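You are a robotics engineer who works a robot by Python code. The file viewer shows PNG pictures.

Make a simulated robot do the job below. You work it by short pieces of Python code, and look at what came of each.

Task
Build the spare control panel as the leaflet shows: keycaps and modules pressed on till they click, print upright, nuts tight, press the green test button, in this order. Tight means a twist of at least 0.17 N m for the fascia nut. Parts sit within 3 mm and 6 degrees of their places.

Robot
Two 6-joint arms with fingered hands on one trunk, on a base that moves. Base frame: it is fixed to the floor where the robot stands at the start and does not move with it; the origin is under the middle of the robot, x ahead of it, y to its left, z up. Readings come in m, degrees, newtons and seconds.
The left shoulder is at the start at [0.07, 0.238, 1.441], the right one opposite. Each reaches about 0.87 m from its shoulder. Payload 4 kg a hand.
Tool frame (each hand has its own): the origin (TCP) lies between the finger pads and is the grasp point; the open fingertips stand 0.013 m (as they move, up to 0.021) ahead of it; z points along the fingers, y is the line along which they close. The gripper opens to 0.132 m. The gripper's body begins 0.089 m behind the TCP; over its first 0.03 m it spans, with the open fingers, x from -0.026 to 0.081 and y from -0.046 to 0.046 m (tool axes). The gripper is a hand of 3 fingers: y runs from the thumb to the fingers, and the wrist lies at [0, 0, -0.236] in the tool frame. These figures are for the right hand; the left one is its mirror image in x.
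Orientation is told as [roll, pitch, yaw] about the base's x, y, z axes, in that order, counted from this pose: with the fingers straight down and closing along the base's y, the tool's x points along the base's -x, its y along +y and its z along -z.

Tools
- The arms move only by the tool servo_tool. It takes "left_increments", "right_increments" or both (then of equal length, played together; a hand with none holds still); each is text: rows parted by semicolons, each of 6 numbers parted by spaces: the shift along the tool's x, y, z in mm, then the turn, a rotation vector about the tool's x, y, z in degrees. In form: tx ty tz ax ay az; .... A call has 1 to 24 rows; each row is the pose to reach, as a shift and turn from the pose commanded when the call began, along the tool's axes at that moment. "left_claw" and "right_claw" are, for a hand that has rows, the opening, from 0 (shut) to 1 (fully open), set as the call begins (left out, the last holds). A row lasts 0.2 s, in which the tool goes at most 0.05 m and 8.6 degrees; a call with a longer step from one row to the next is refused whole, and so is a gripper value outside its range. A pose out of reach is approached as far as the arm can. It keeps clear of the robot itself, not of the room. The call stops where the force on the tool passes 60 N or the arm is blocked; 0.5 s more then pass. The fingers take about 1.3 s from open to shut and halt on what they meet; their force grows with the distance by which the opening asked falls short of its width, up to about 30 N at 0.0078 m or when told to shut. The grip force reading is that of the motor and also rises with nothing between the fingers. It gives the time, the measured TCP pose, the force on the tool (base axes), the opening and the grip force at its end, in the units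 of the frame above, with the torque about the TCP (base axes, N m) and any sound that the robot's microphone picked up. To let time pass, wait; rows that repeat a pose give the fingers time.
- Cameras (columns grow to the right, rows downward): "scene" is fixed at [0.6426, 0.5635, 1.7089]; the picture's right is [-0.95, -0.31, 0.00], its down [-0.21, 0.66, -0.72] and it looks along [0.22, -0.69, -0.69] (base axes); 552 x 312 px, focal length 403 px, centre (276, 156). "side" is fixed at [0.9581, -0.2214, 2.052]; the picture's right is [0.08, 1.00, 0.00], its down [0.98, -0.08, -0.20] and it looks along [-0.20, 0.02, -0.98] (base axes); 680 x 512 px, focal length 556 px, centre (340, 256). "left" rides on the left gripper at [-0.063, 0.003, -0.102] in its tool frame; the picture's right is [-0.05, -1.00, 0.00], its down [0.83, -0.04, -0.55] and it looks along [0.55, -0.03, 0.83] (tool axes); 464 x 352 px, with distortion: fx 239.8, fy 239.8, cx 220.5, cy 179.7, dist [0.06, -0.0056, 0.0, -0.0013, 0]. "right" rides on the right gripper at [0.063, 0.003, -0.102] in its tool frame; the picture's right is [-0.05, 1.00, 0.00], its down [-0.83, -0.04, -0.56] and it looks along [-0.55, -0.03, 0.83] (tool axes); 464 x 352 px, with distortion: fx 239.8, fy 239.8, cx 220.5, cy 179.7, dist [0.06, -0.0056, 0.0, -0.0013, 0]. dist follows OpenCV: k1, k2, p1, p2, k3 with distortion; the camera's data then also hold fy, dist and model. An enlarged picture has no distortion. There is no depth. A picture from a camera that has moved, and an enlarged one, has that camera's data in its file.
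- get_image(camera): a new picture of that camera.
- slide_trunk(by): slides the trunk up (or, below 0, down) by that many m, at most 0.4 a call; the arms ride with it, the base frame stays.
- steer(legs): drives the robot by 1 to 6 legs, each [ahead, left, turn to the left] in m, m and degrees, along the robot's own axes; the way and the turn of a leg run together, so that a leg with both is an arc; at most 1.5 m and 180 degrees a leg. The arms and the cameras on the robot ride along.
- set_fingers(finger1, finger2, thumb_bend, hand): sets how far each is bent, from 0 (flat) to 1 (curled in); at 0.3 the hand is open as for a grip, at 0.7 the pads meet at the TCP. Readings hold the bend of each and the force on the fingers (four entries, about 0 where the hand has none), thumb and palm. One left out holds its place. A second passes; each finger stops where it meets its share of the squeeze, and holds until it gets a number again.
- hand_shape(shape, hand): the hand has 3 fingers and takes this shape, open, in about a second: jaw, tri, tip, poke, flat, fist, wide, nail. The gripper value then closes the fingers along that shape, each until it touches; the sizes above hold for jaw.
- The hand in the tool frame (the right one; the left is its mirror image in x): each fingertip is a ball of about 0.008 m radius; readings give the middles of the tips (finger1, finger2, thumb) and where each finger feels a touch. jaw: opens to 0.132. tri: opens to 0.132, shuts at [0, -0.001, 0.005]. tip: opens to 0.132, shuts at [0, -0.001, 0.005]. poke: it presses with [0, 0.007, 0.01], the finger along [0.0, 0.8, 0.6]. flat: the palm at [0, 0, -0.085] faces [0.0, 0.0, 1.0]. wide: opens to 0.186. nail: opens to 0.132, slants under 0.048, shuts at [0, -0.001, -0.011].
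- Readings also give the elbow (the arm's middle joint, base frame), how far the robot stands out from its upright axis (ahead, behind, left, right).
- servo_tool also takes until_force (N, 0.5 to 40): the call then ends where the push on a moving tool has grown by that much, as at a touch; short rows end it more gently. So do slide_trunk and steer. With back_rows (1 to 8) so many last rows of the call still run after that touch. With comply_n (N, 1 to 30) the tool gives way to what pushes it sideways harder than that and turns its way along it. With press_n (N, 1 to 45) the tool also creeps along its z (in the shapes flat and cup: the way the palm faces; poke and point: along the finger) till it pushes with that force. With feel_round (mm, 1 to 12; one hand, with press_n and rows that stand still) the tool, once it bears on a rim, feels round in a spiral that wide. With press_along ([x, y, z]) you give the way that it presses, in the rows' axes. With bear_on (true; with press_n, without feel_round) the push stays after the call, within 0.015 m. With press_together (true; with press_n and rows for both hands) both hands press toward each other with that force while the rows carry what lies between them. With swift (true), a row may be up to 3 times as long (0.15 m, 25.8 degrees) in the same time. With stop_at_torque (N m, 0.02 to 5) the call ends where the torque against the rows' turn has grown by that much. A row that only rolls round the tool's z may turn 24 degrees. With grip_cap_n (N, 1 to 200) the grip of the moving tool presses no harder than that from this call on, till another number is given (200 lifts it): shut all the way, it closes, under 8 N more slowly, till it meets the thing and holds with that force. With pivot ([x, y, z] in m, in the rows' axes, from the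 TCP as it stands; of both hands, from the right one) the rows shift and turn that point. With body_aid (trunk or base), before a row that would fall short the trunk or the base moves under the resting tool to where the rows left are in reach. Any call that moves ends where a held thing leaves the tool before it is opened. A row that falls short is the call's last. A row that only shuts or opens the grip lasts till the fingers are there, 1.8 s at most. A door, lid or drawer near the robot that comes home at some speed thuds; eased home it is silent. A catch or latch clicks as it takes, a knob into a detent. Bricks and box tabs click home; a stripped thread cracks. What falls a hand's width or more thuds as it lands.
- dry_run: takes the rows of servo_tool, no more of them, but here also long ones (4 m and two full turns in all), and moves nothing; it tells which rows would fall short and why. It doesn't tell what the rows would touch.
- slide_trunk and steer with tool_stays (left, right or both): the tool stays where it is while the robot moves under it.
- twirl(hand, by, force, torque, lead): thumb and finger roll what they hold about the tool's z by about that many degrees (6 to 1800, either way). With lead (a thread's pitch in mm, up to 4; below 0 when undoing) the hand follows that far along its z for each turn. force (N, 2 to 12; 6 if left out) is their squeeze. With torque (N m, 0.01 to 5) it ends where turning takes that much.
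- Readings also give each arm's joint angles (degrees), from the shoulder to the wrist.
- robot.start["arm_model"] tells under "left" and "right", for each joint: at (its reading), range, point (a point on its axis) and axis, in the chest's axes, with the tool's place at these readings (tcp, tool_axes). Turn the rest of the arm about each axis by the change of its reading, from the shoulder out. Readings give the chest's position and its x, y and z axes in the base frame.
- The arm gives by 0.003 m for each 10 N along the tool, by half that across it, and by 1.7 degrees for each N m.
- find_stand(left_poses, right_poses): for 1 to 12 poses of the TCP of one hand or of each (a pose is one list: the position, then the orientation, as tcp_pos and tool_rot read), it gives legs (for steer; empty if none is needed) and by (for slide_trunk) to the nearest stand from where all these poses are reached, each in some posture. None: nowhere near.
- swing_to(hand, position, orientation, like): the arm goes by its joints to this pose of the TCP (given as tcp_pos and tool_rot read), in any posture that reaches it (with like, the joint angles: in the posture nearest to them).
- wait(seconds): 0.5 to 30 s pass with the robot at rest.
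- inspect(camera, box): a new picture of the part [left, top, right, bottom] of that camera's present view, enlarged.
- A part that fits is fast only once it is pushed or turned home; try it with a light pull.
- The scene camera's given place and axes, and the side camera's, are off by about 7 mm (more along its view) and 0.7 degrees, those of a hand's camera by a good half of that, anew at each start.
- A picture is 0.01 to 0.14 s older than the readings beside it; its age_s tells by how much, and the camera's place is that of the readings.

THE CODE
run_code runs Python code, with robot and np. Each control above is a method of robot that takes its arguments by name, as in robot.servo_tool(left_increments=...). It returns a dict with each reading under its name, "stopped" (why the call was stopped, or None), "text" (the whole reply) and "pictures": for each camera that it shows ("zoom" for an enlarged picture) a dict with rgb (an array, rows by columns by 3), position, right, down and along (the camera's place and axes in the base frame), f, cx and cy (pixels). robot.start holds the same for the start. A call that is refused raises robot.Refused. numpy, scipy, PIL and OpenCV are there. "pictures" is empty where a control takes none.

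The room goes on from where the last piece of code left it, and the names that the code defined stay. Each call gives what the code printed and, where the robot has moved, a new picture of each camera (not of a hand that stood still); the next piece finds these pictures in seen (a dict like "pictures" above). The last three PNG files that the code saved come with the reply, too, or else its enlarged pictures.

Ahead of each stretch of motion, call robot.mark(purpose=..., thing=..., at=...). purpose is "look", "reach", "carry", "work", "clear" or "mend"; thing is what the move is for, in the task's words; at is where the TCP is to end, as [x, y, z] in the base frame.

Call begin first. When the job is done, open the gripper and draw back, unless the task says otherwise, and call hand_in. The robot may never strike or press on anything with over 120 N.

Request:
begin()

```text
The code runs in /workdir/runs/start0.
t: 0.0
left_tcp_pos: [0.657, 0.2367, 1.0833]
left_tool_rot: [0.2, 0.1, 0.1]
left_ft_force: [-0.4, -0.3, -0.1]
left_wrist_torque: [0.0, 0.02, 0.0]
left_grip_width: 0.1318
left_finger_force: 0.1
left_shape: jaw
left_bend: [0.3, 0.3, 0.3]
left_finger forces: [0.0, 0.0, 0.0, 0.0, 0.0, 0.1]
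left_fingertips: [[-0.0114, 0.0749, 0.0047], [0.0125, 0.0747, 0.0046], [0.0001, -0.0748, 0.004]]
left_joint angles: [52.1, 0.0, 0.0, 53.1, 0.0, -105.1, 90.0]
left_elbow: [0.3404, 0.2412, 1.2679]
right_tcp_pos: [0.3445, -0.3875, 1.0809]
right_tool_rot: [0.1, 0.1, 0.1]
right_ft_force: [-0.3, 0.9, -0.1]
right_wrist_torque: [-0.05, -0.02, 0.01]
right_grip_width: 0.132
right_finger_force: 0.1
right_shape: jaw
right_bend: [0.3, 0.3, 0.3]
right_finger forces: [0.1, 0.1, 0.0, 0.0, 0.1, 0.1]
right_fingertips: [[0.0124, 0.0738, 0.0049], [-0.0118, 0.0733, 0.0052], [0.0003, -0.0749, 0.0039]]
right_joint angles: [-23.8, 89.3, 0.0, 128.2, 74.2, -71.9, -49.5]
right_elbow: [0.0924, -0.557, 1.4242]
trunk travel left (down, up): [-0.886, 0.054]
robot x, y, heading: [0.0011, 0.0014, -0.1]
stands out: [0.744, 0.269, 0.32, 0.627]
chest position: [0.0038, -0.0016, 1.4396]
chest axes: [[1.0, 0.0, -0.0026], [0.0, 1.0, 0.001], [0.0026, -0.001, 1.0]]
at 0 s; pictures: scene, right, left, side
```

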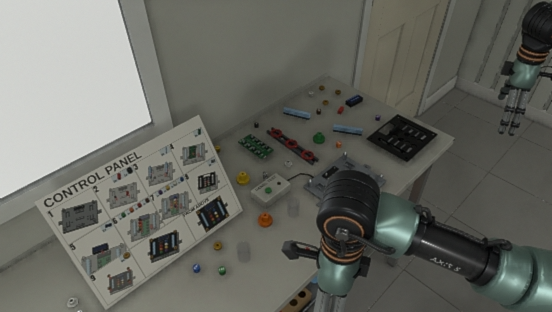

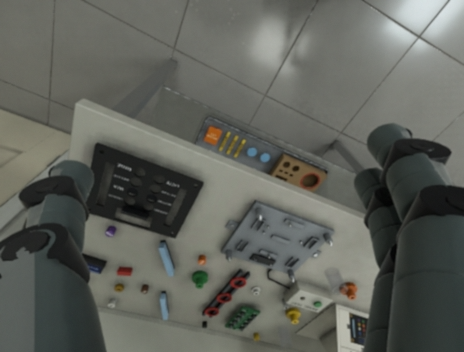

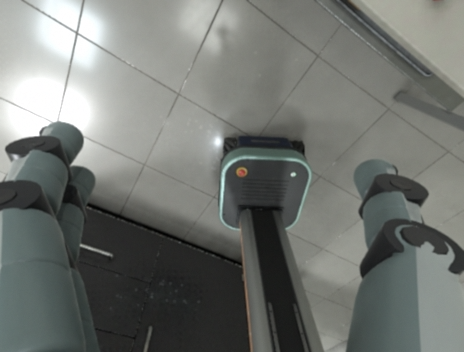

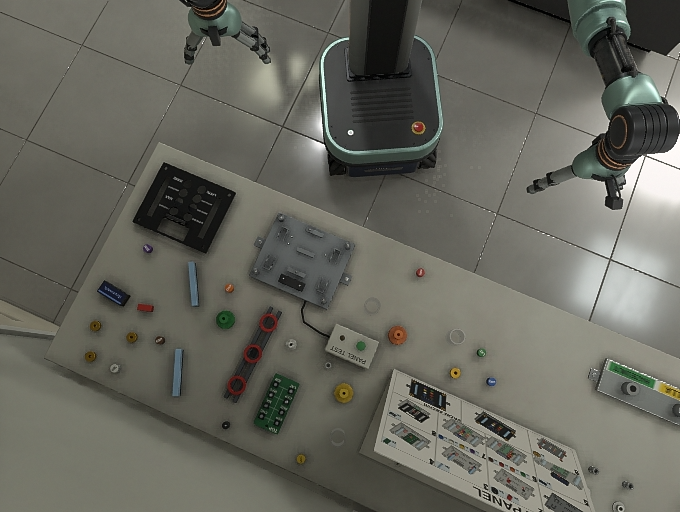

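```python
from PIL import Image
import cv2
def sv(p,name,scale=1):
    im=Image.fromarray(p['rgb'] if isinstance(p,dict) else p)
    if scale!=1: im=im.resize((int(im.width*scale),int(im.height*scale)),Image.LANCZOS)
    im.save(name)
r=robot.inspect(camera='scene',box=[30,110,250,312])
print(r['text']); z=r['pictures']['zoom']; print(z['rgb'].shape, {k:v for k,v in z.items() if k!='rgb'})
sv(z,'a.png')
print(robot.start.keys())
print(robot.start['arm_model'])
```

```text
1.54 times; it has an f, cx and cy of its own
(312, 552, 3) {'position': array([0.6426, 0.5635, 1.7089]), 'right': array([-0.9521, -0.3059,  0.    ]), 'down': array([-0.2124,  0.6612, -0.7195]), 'along': array([ 0.2201, -0.685 , -0.6945]), 'f': 623.1, 'cx': 426.3, 'cy': 71.0, 'age_s': 0.09}
dict_keys(['stopped', 'text', 't', 'left_tcp_pos', 'left_tool_rot', 'left_ft_force', 'left_wrist_torque', 'left_grip_width', 'left_finger_force', 'left_shape', 'left_bend', 'left_finger forces', 'left_fingertips', 'left_joint angles', 'left_elbow', 'right_tcp_pos', 'right_tool_rot', 'right_ft_force', 'right_wrist_torque', 'right_grip_width', 'right_finger_force', 'right_shape', 'right_bend', 'right_finger forces', 'right_fingertips', 'right_joint angles', 'right_elbow', 'trunk travel left (down, up)', 'robot x, y, heading', 'stands out', 'chest position', 'chest axes', 'pictures', 'arm_model'])
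{'left': {'at': [52.05, 0.0, 0.0, 53.14, 0.0, -105.1, 90.0], 'range': [[-66.0, 170.0], [-23.0, 147.0], [0.0, 0.0], [2.0, 144.0], [-164.0, 164.0], [-115.0, 115.0], [-172.0, 172.0]], 'point': [[0.0662, 0.1693, 0.0005], [0.0662, 0.2391, 0.0004], [0.1422, 0.239, -0.0585], [0.3378, 0.2389, -0.1724], [0.4431, 0.2389, -0.1746], [0.65, 0.239, -0.1178], [0.6502, 0.2389, -0.1728]], 'axis': [[0.0, -1.0, 0.001], [0.6128, 0.0008, 0.7902], [0.0, 0.0, 0.0], [0.0001, -1.0, 0.0009], [-0.9644, -0.0003, -0.2646], [0.0, -1.0, 0.0009], [-0.0043, 0.0009, 1.0]], 'slides': [False, False, False, False, False, False, False], 'tcp': [0.651, 0.2388, -0.3541], 'tool_axes': [[-1.0, 0.0, -0.0043], [0.0, 1.0, -0.0009], [0.0043, -0.0009, -1.0]]}, 'right': {'at': [-23.75, 89.33, 0.0, 128.16, 74.24, -71.88, -49.45], 'range': [[-66.0, 170.0], [-23.0, 147.0], [0.0, 0.0], [2.0, 144.0], [-164.0, 164.0], [-115.0, 115.0], [-172.0, 172.0]], 'point': [[0.0662, -0.1665, 0.0008], [0.0662, -0.2363, 0.0008], [0.0658, -0.3324, -0.0001], [0.0921, -0.5568, -0.0143], [0.182, -0.518, -0.0531], [0.3372, -0.3856, -0.1193], [0.3374, -0.3856, -0.1743]], 'axis': [[0.0, -1.0, 0.001], [-0.9163, 0.0004, 0.4004], [0.0, 0.0, 0.0], [0.4004, -0.0108, 0.9163], [0.7234, 0.6175, -0.3088], [0.65, -0.7599, 0.0034], [0.004, -0.0011, -1.0]], 'slides': [False, False, False, False, False, False, False], 'tcp': [0.3381, -0.3858, -0.3557], 'tool_axes': [[-1.0, 0.0, -0.004], [0.0, 1.0, -0.0011], [0.004, -0.0011, -1.0]]}}
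at 0 s; pictures: a.png
```

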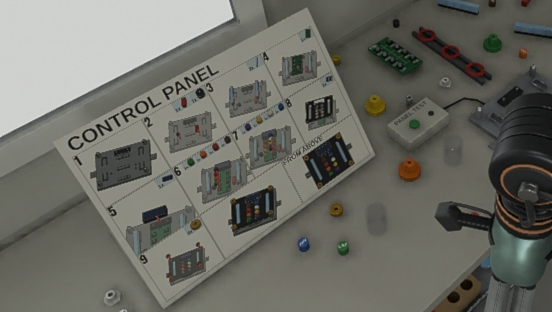

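```python
def zoom(cam,box):
    return robot.inspect(camera=cam,box=[int(b) for b in box])['pictures']['zoom']
def mosaic(cam,box,mag=6):
    # stitched enlargement, returns a camera dict
    base=robot.start['pictures'][cam]; H,W=base['rgb'].shape[:2]
    tw,th=W/mag,H/mag
    l,t,r,b=box
    out=np.zeros((int((b-t)*mag),int((r-l)*mag),3),np.uint8)
    cur=robot.get_image(camera=cam)['pictures'][cam]
    f0=cur['f']; cx0,cy0=cur['cx'],cur['cy']
    F=f0*mag; CX=(cx0-l)*mag; CY=(cy0-t)*mag
    nx=int(np.ceil((r-l)/(tw*0.9))); ny=int(np.ceil((b-t)/(th*0.9)))
    for i in range(nx):
        for j in range(ny):
            x0=l+(r-l-tw)*(i/(nx-1) if nx>1 else .5); y0=t+(b-t-th)*(j/(ny-1) if ny>1 else .5)
            x0=min(max(0,x0),W-tw); y0=min(max(0,y0),H-th)
            z=robot.inspect(camera=cam,box=[x0,y0,x0+tw,y0+th])['pictures']['zoom']
            s=F/z['f']
            M=np.array([[s,0,CX-s*z['cx']+0.5*(s-1)],[0,s,CY-s*z['cy']+0.5*(s-1)]])
            w=cv2.warpAffine(z['rgb'],M,(out.shape[1],out.shape[0]),flags=cv2.INTER_CUBIC)
            m=cv2.warpAffine(np.ones(z['rgb'].shape[:2],np.uint8)*255,M,(out.shape[1],out.shape[0]))
            m=cv2.erode(m,np.ones((3,3),np.uint8))>250
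            out[m]=w[m]
    d={k:z[k] for k in ['position','right','down','along']}
    d.update(rgb=out,f=F,cx=CX,cy=CY)
    return d
LF=mosaic('scene',[30,110,250,312])
sv(LF,'a.png')
print(LF['rgb'].shape)
```

```text
(1212, 1320, 3)
at 0 s; pictures: a.png
```

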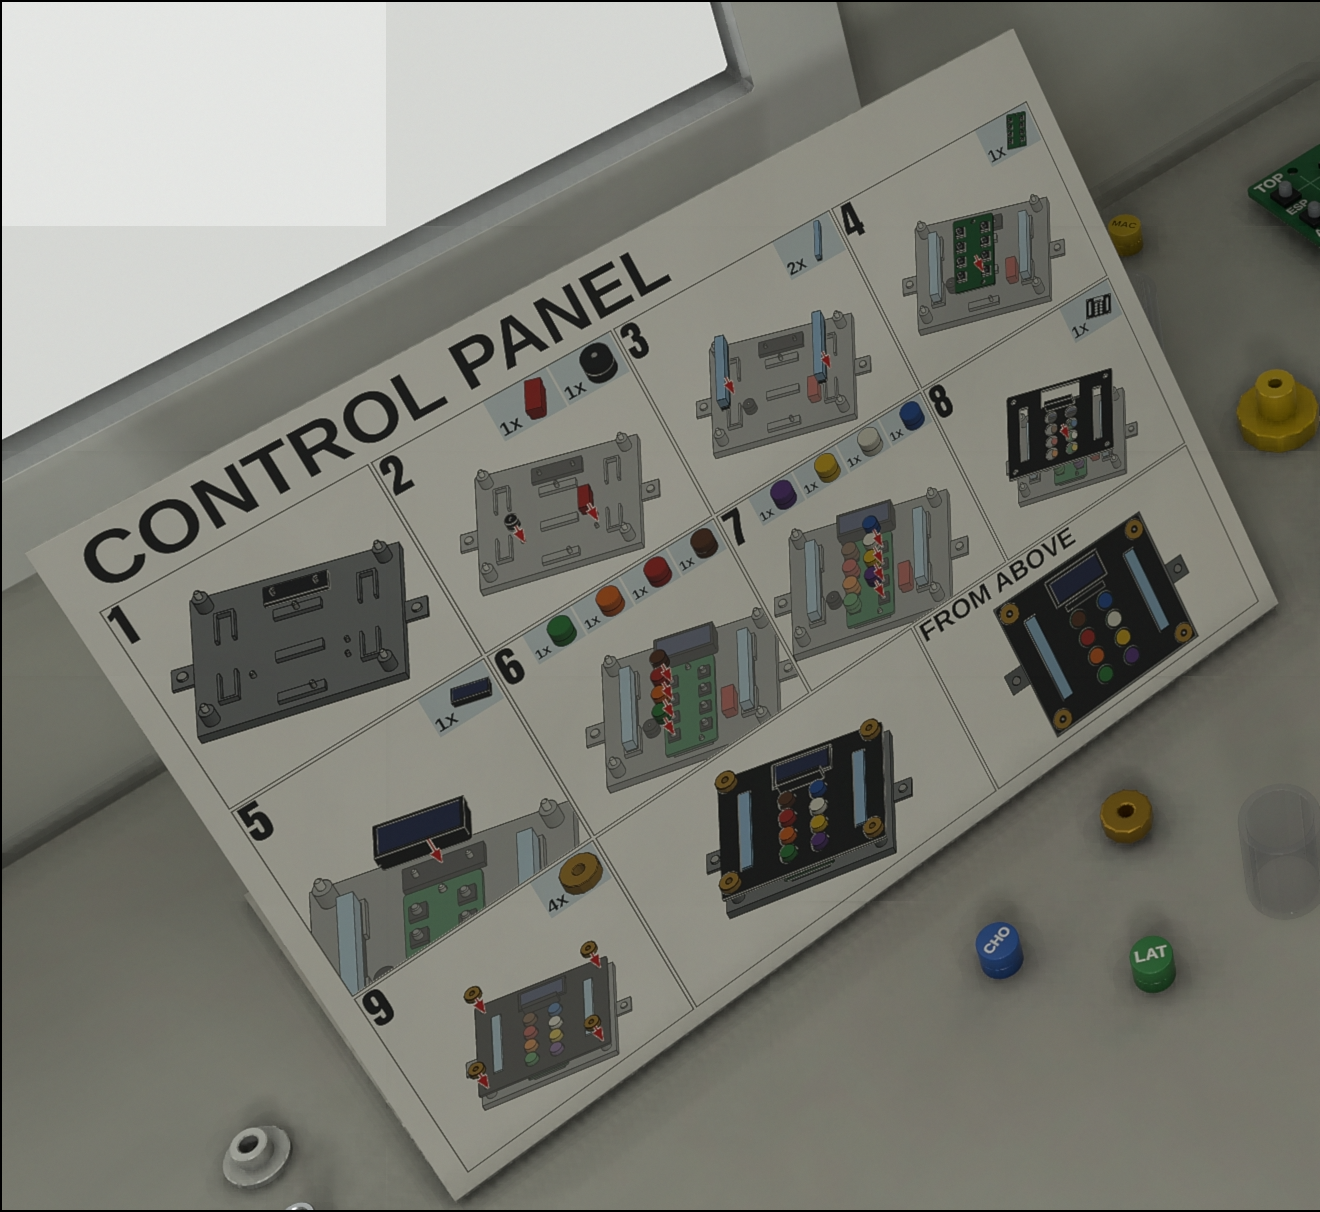

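```python
src=np.float32([[27,552],[1014,29],[1278,603],[457,1200]])
W,H=2000,1400
Hm=cv2.getPerspectiveTransform(src,np.float32([[0,0],[W,0],[W,H],[0,H]]))
rect=cv2.warpPerspective(LF['rgb'],Hm,(W,H),flags=cv2.INTER_CUBIC)
rect=np.clip(rect.astype(float)*1.5,0,255).astype(np.uint8)
sv(rect,'a.png')
SD=mosaic('side',[60,140,400,480])
sv(np.clip(SD['rgb']*1.3,0,255).astype(np.uint8),'b.png')
```

```text
at 0 s; pictures: a.png
```

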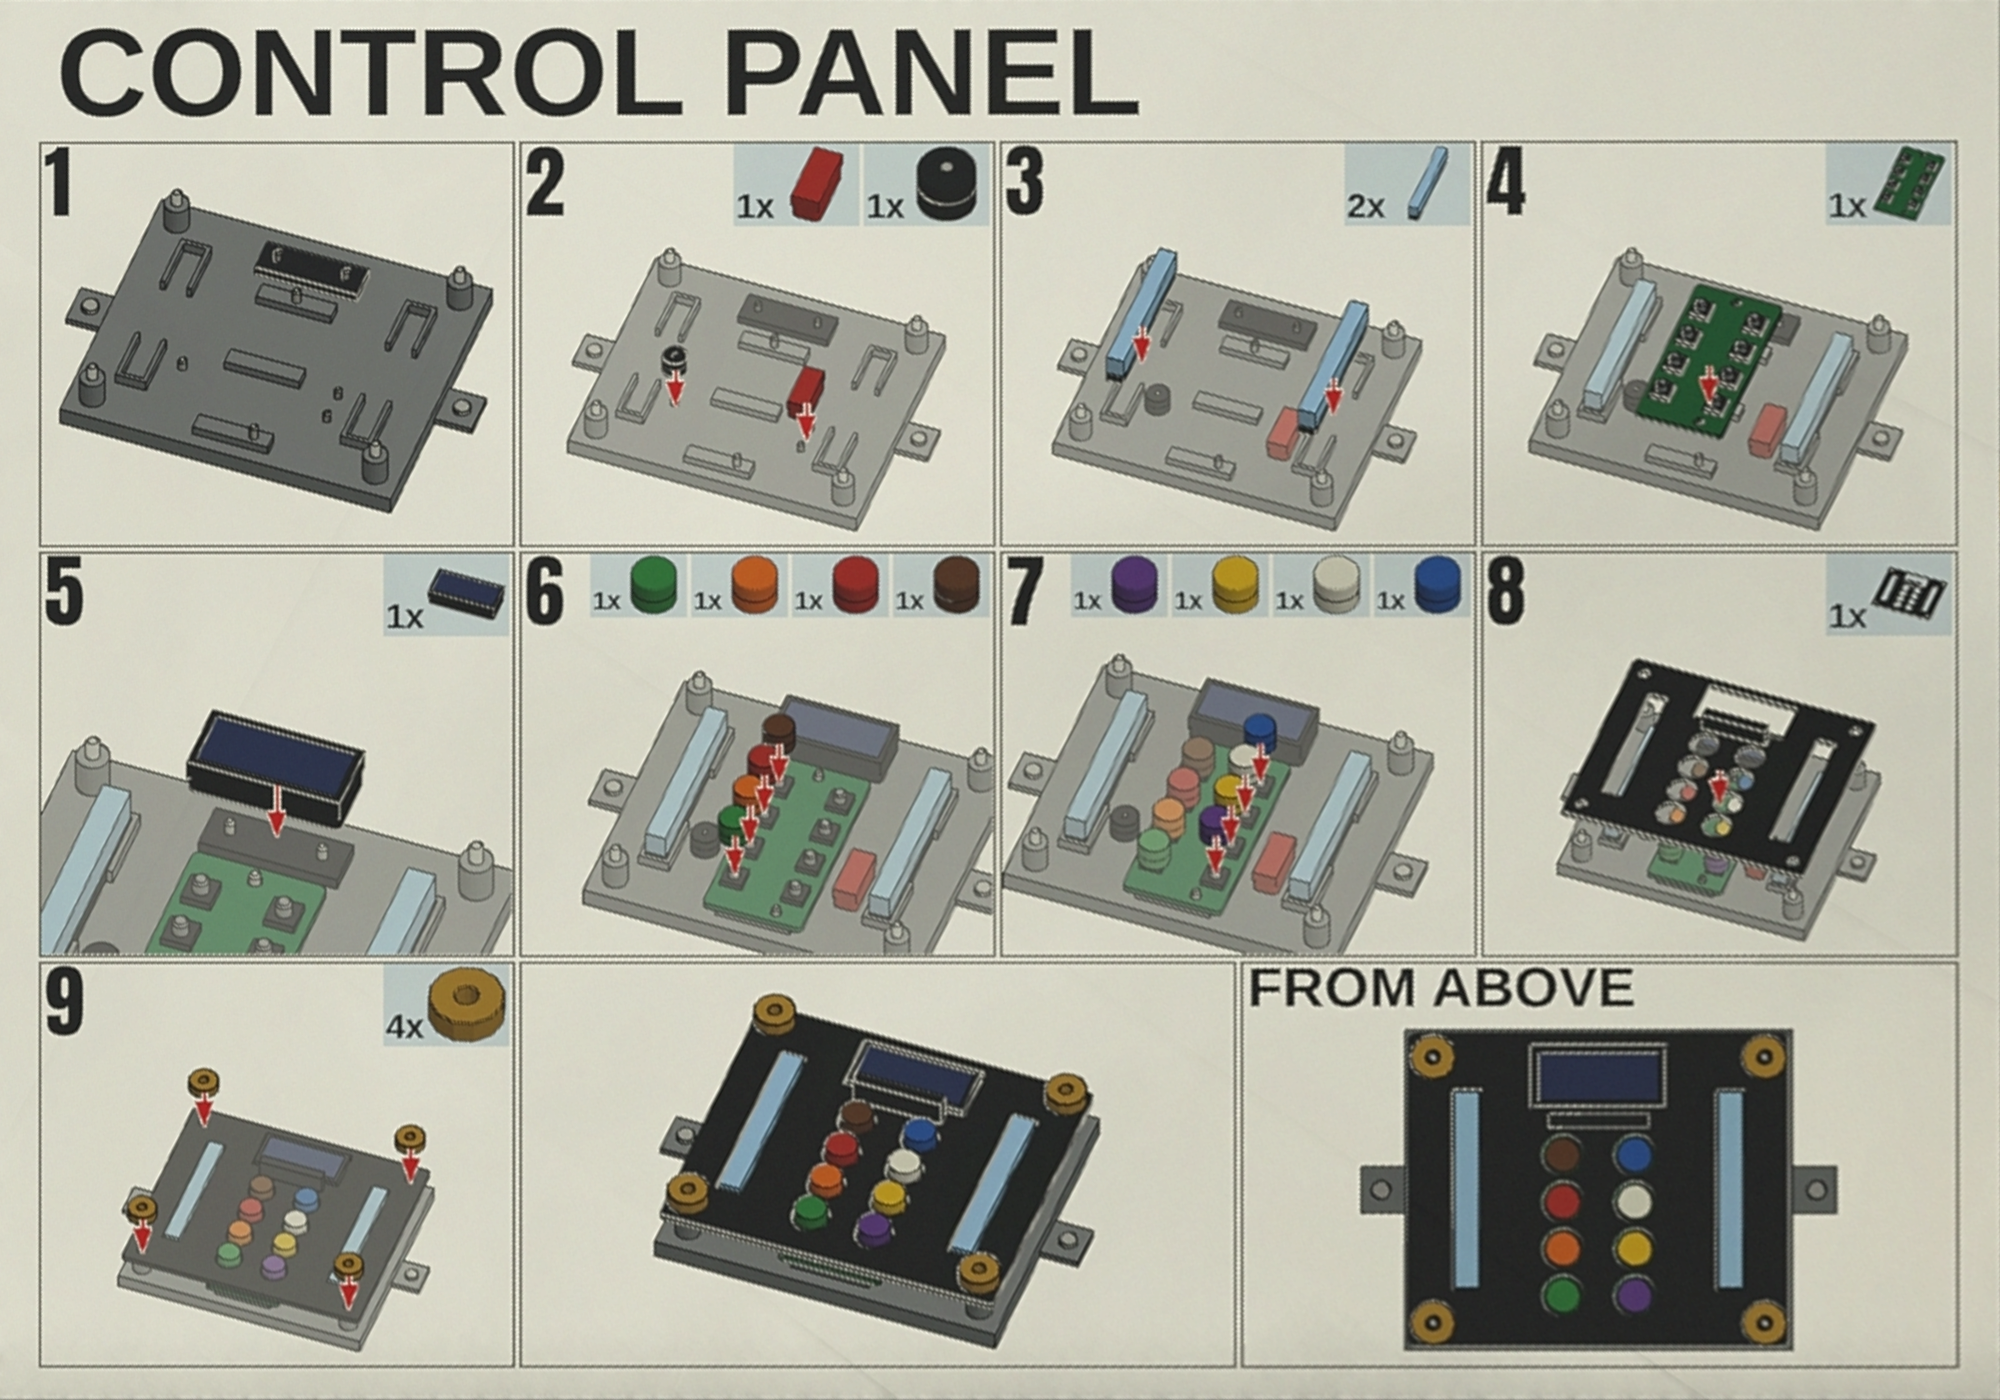

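View /workdir/runs/start0/b.png

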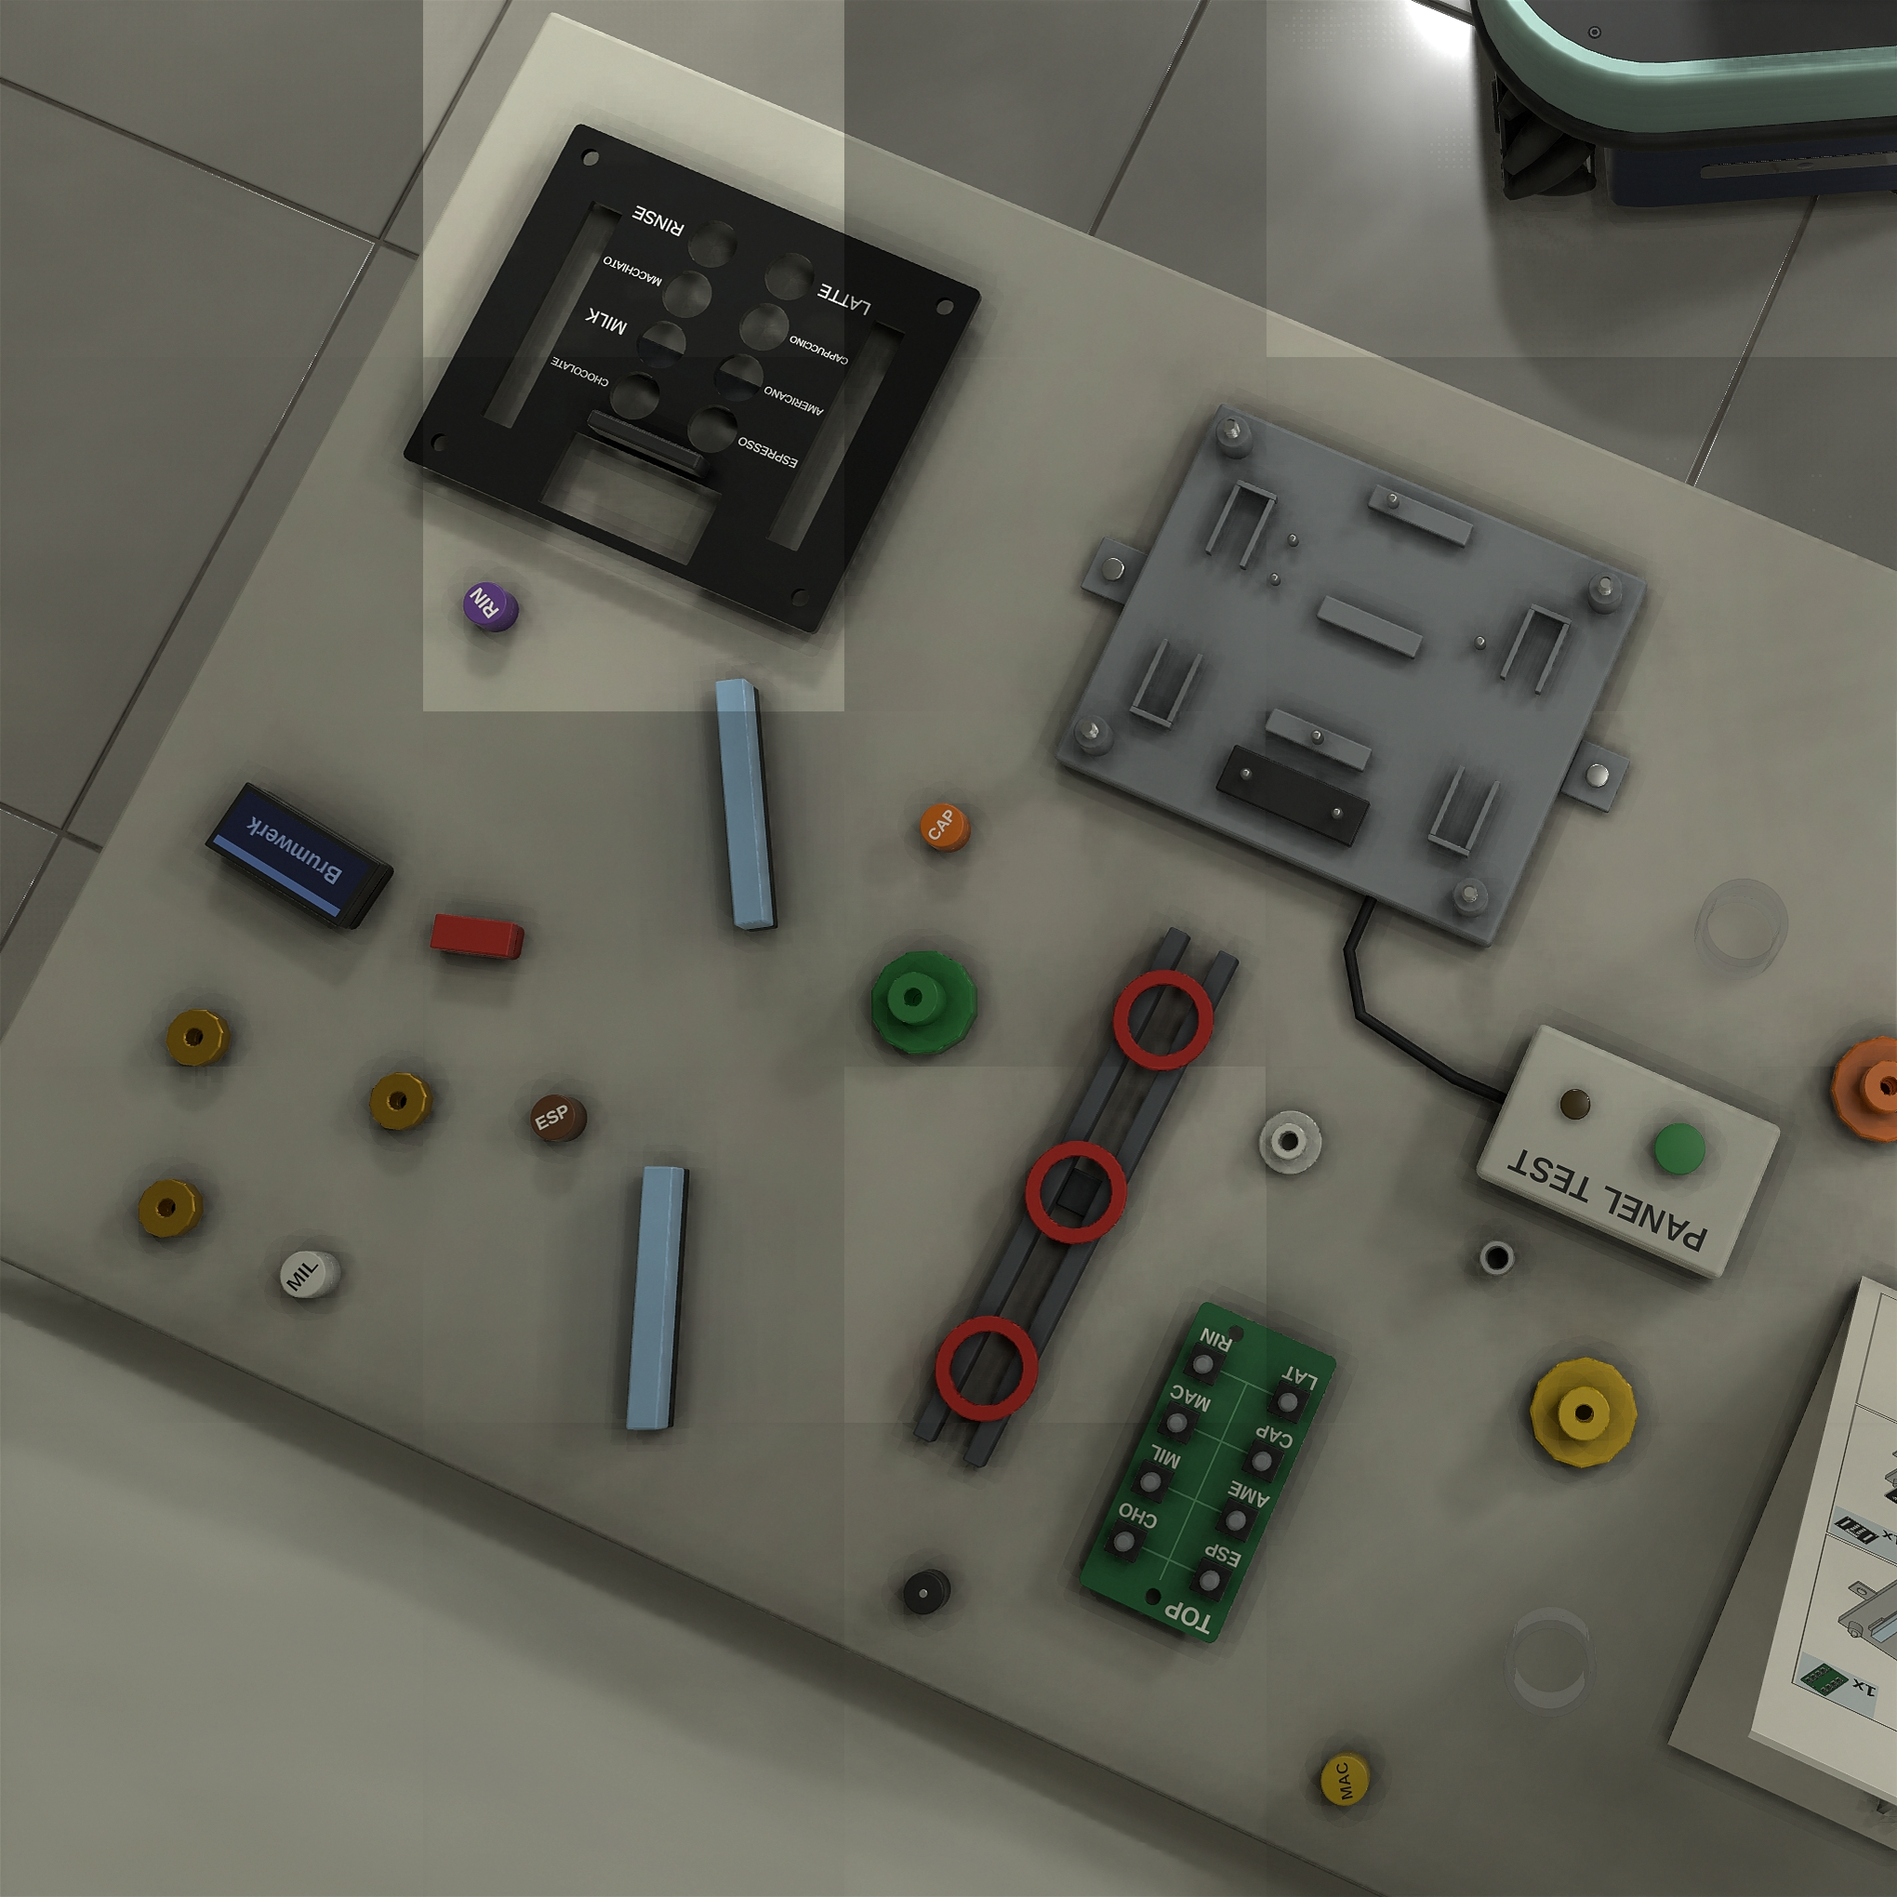

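```python
SD2=mosaic('side',[340,240,680,512],mag=5)
sv(SD2,'a.png')
SC=mosaic('scene',[200,70,460,270])
sv(np.clip(SC['rgb']*1.3,0,255).astype(np.uint8),'b.png')
```

```text
at 0 s; pictures: a.png, b.png
```

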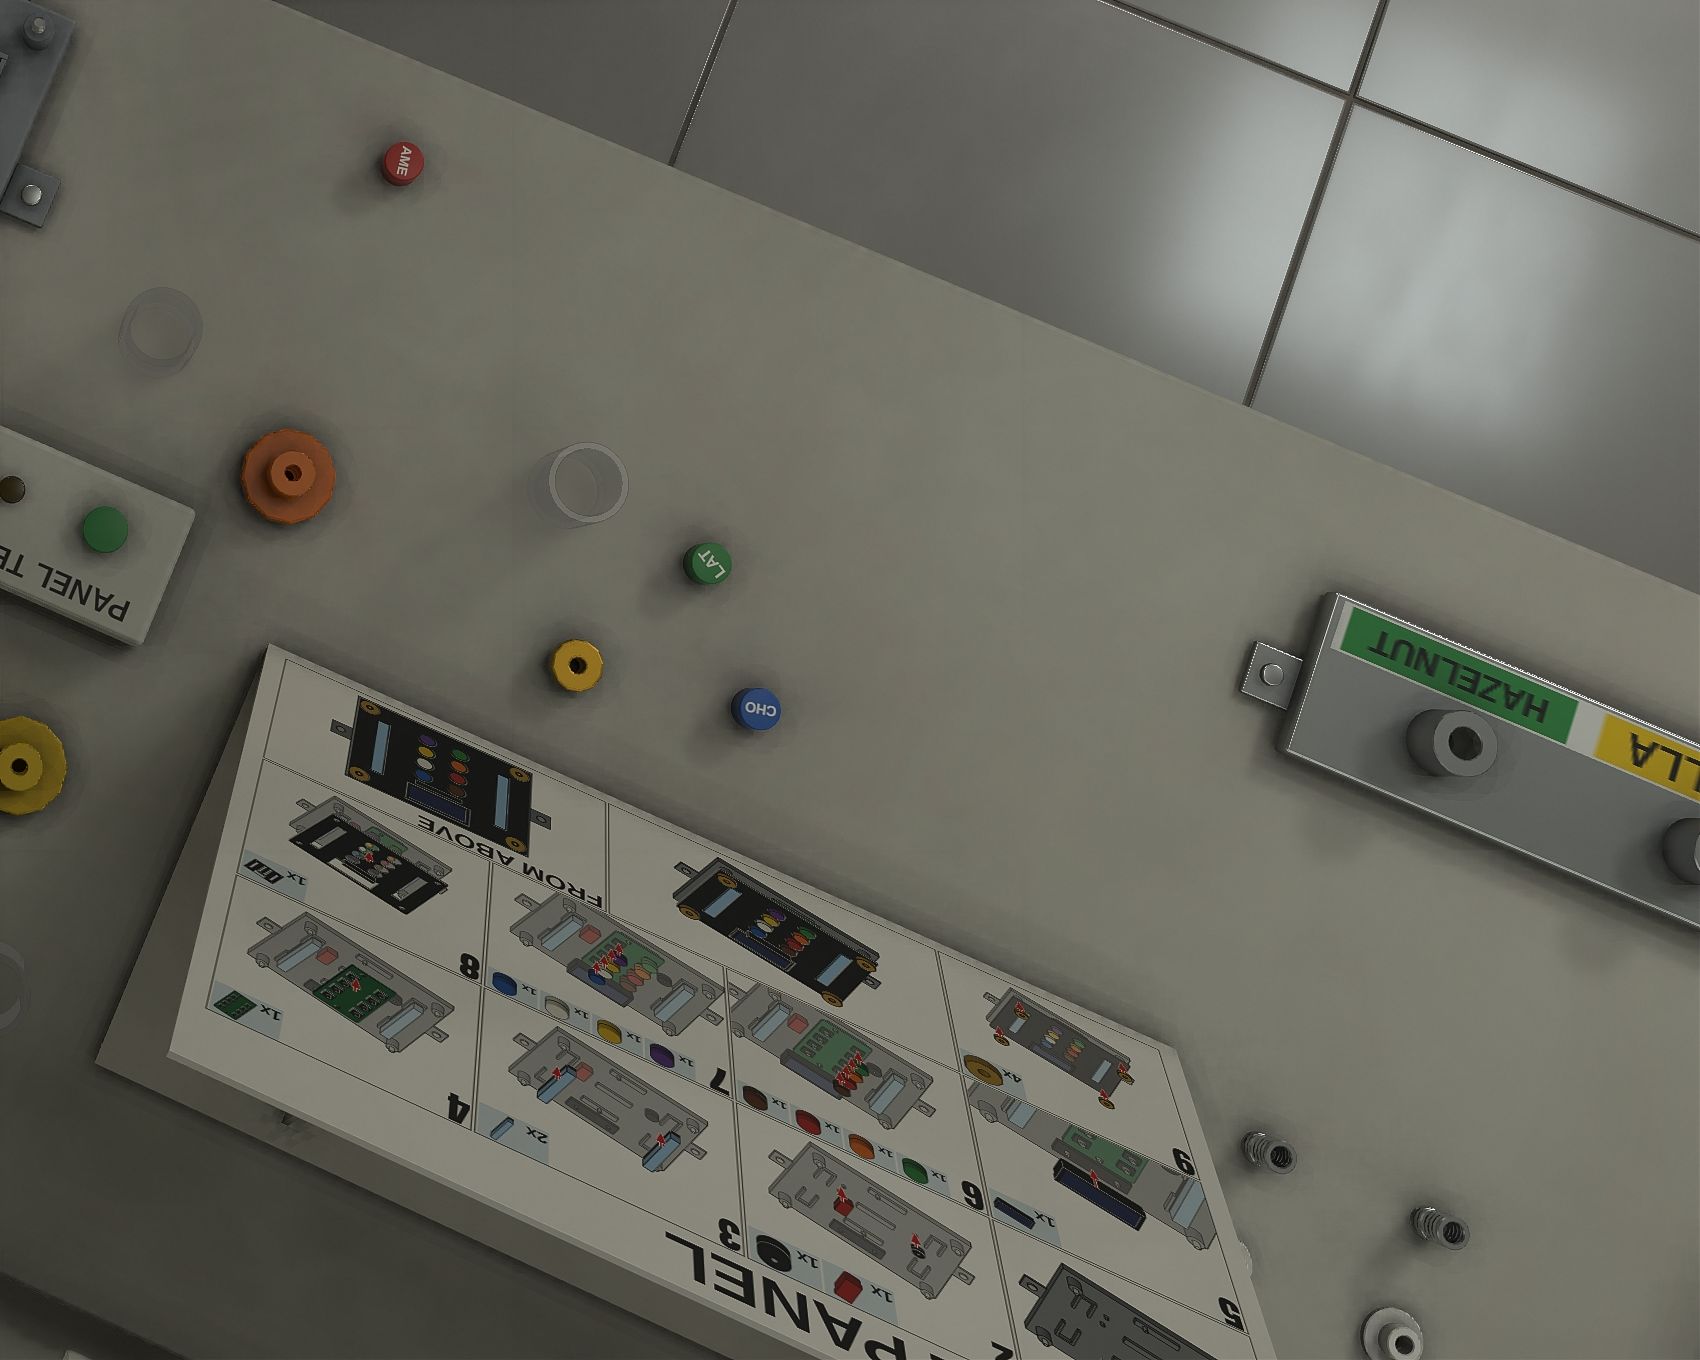

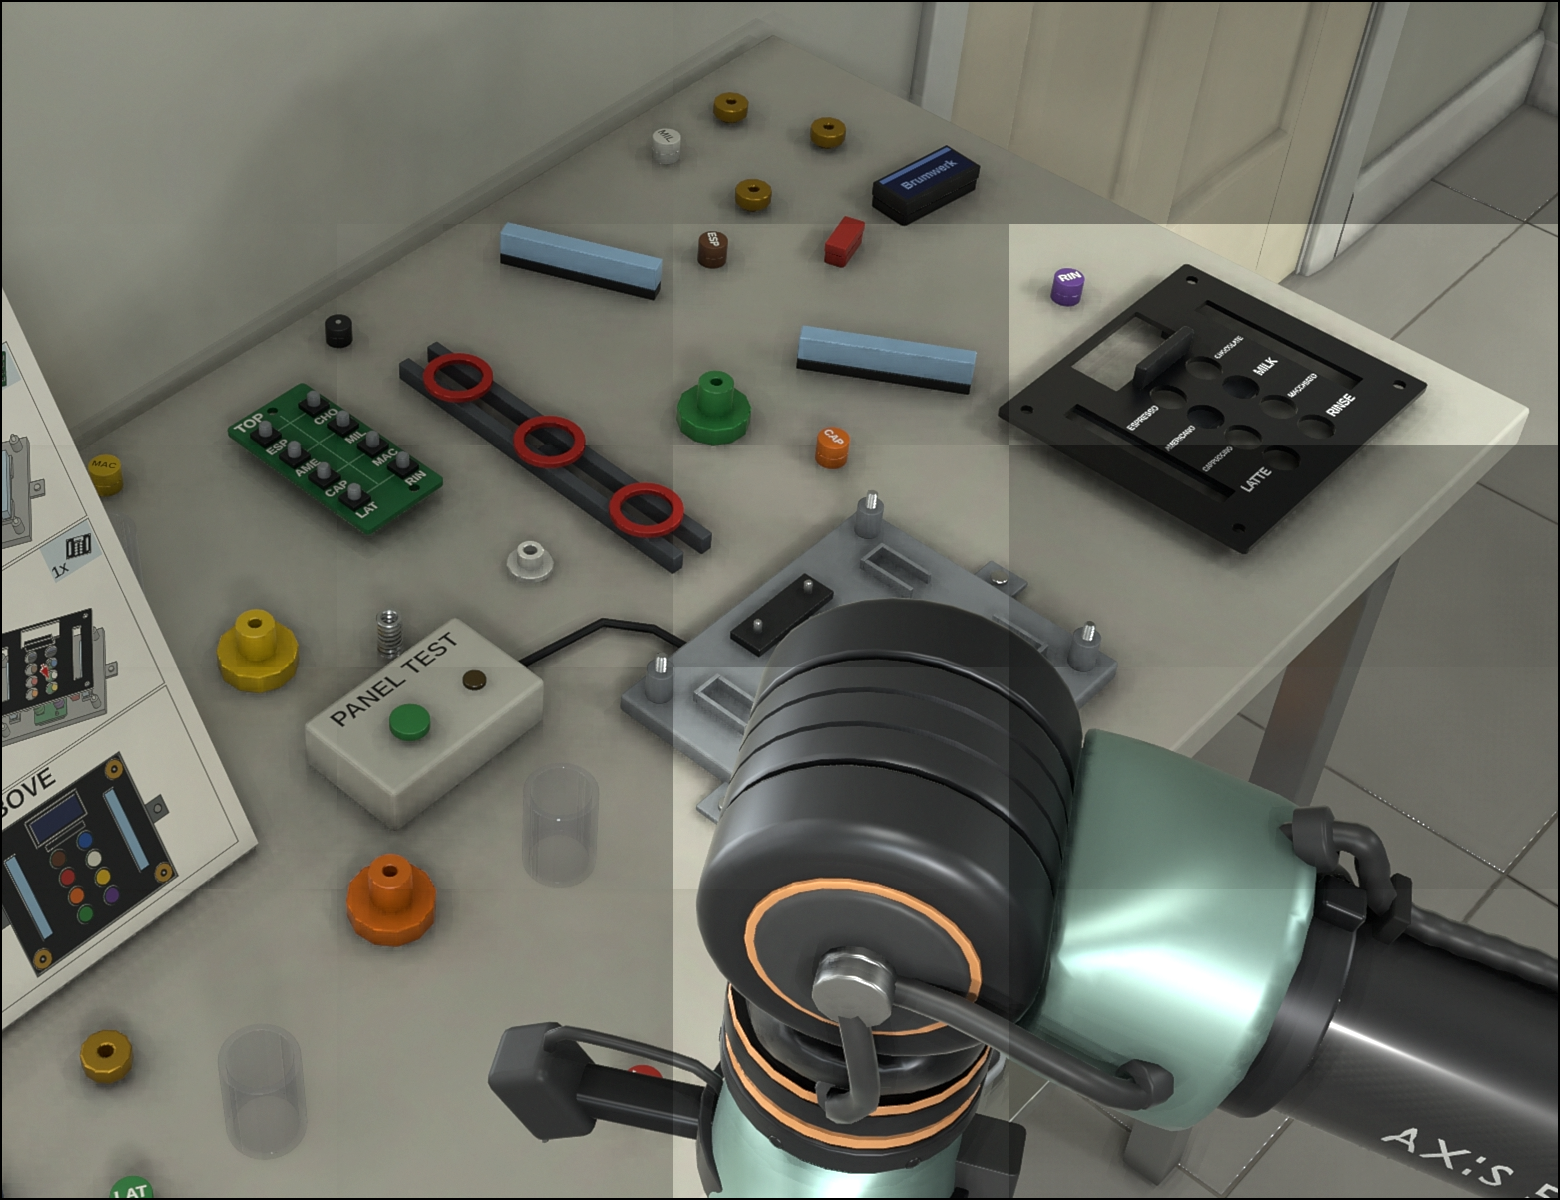

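View /workdir/runs/start0/a.png

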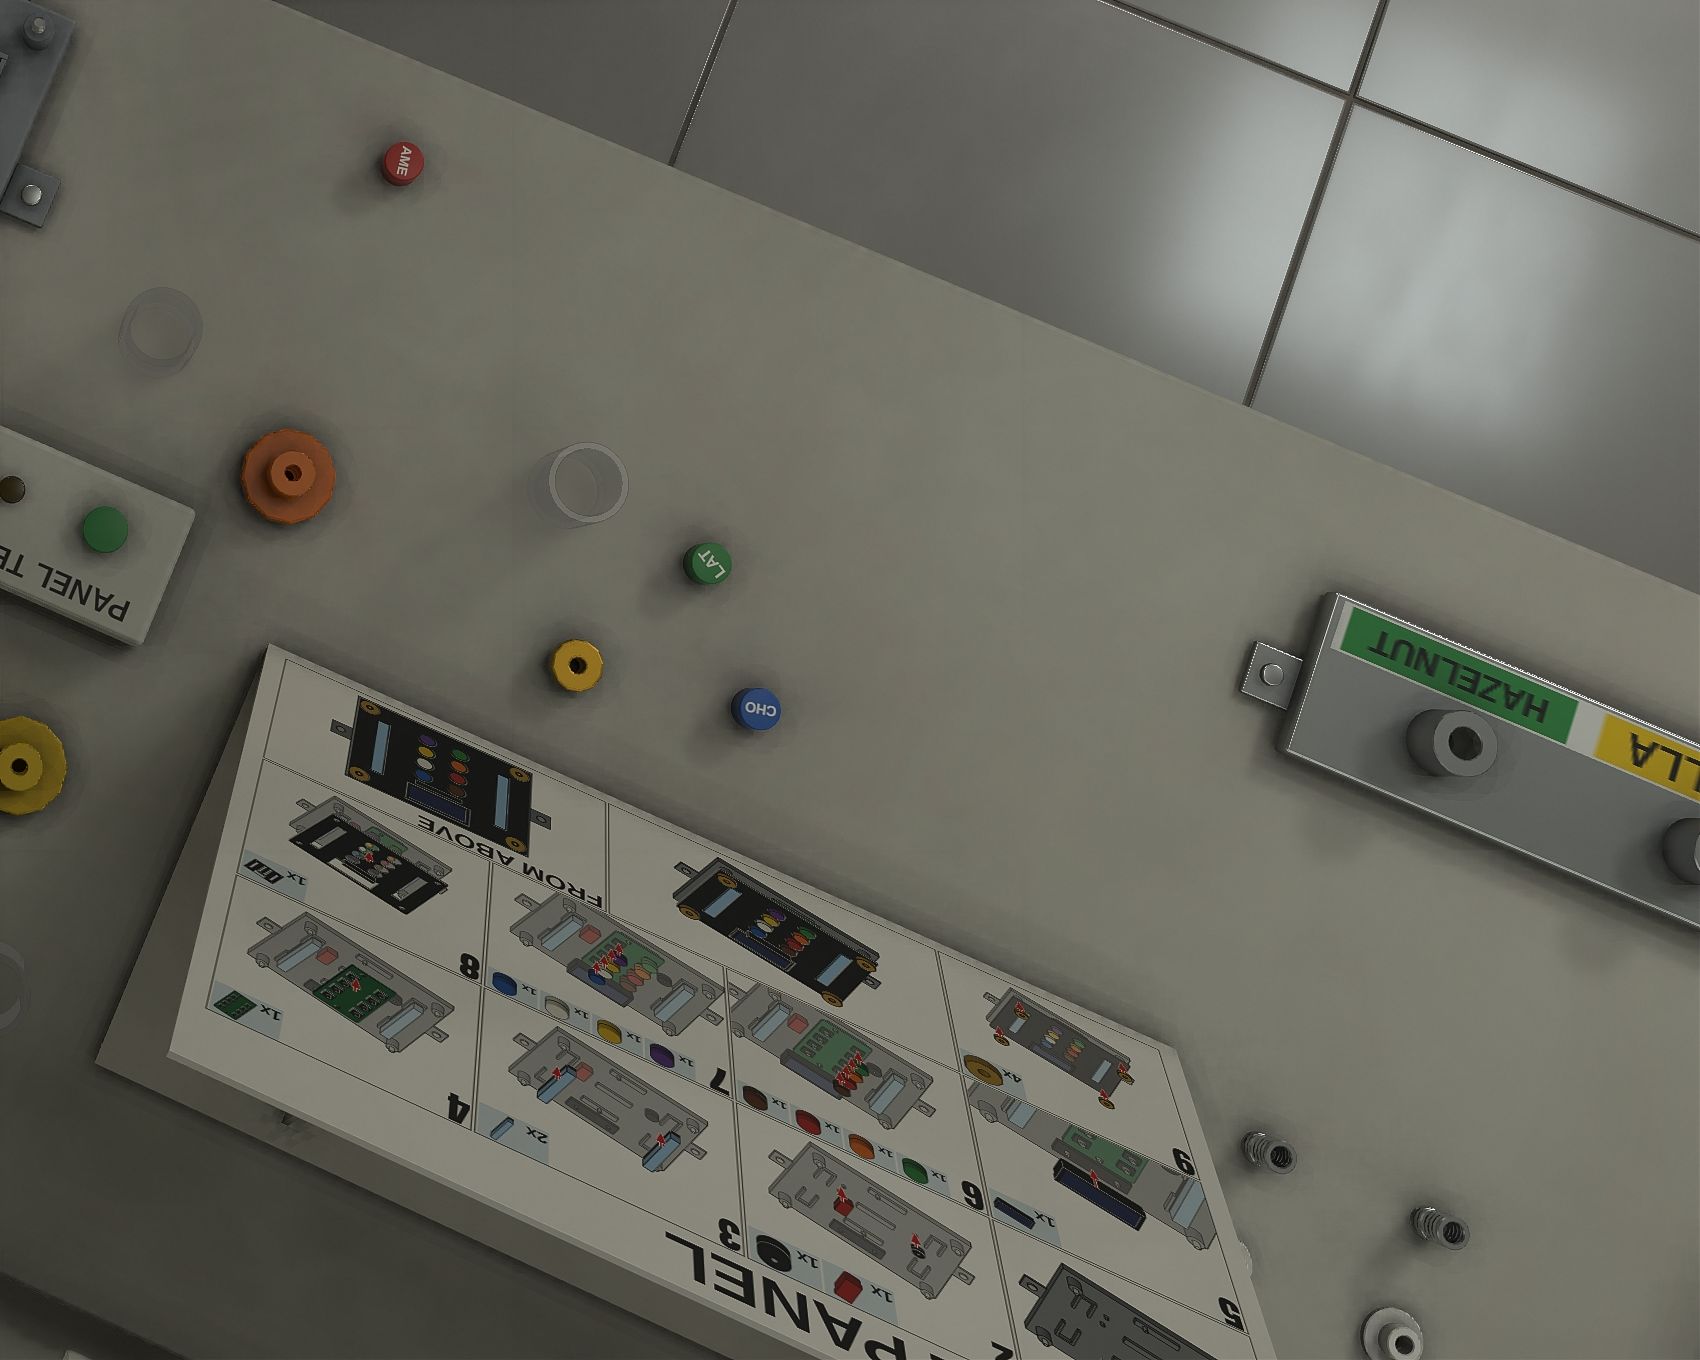

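```python
RC=mosaic('right',[70,120,390,350],mag=5)
sv(np.clip(RC['rgb']*1.2,0,255).astype(np.uint8),'a.png')
print({k:v for k,v in RC.items() if k!='rgb'})
print({k:v for k,v in robot.start['pictures']['right'].items() if k!='rgb'})
print({k:v for k,v in robot.start['pictures']['side'].items() if k!='rgb'})
print({k:v for k,v in SD.items() if k!='rgb'})
r=robot.inspect(camera='side',box=[100,100,213.33,185.33]); print(r['text'],{k:v for k,v in r['pictures']['zoom'].items() if k!='rgb'})
```

```text
{'position': array([ 0.2815, -0.3837,  1.1834]), 'right': array([0.0517, 0.9986, 0.002 ]), 'down': array([ 0.8315, -0.0442,  0.5537]), 'along': array([ 0.5531, -0.0269, -0.8327]), 'f': 1199.0, 'cx': 752.5, 'cy': 298.49999999999994}
{'position': array([ 0.2815, -0.3837,  1.1834]), 'right': array([0.0517, 0.9986, 0.002 ]), 'down': array([ 0.8315, -0.0442,  0.5537]), 'along': array([ 0.5531, -0.0269, -0.8327]), 'f': 239.8, 'cx': 220.5, 'cy': 179.7, 'fy': 239.8, 'dist': array([ 0.06  , -0.0056,  0.    , -0.0013,  0.    ]), 'model': 'radial', 'age_s': 0.048}
{'position': array([ 0.9581, -0.2214,  2.052 ]), 'right': array([0.079 , 0.9969, 0.    ]), 'down': array([ 0.9763, -0.0773, -0.2021]), 'along': array([-0.2014,  0.016 , -0.9794]), 'f': 555.7, 'cx': 340.0, 'cy': 256.0, 'age_s': 0.064}
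{'position': array([ 0.9581, -0.2214,  2.052 ]), 'right': array([0.079 , 0.9969, 0.    ]), 'down': array([ 0.9763, -0.0773, -0.2021]), 'along': array([-0.2014,  0.016 , -0.9794]), 'f': 3334.2000000000003, 'cx': 1680.0, 'cy': 696.0}
6.00 times; it has an f, cx and cy of its own {'position': array([ 0.9581, -0.2214,  2.052 ]), 'right': array([0.079 , 0.9969, 0.    ]), 'down': array([ 0.9763, -0.0773, -0.2021]), 'along': array([-0.2014,  0.016 , -0.9794]), 'f': 3334.9, 'cx': 1440.4, 'cy': 936.3, 'age_s': 0.064}
at 0 s; pictures: a.png
```

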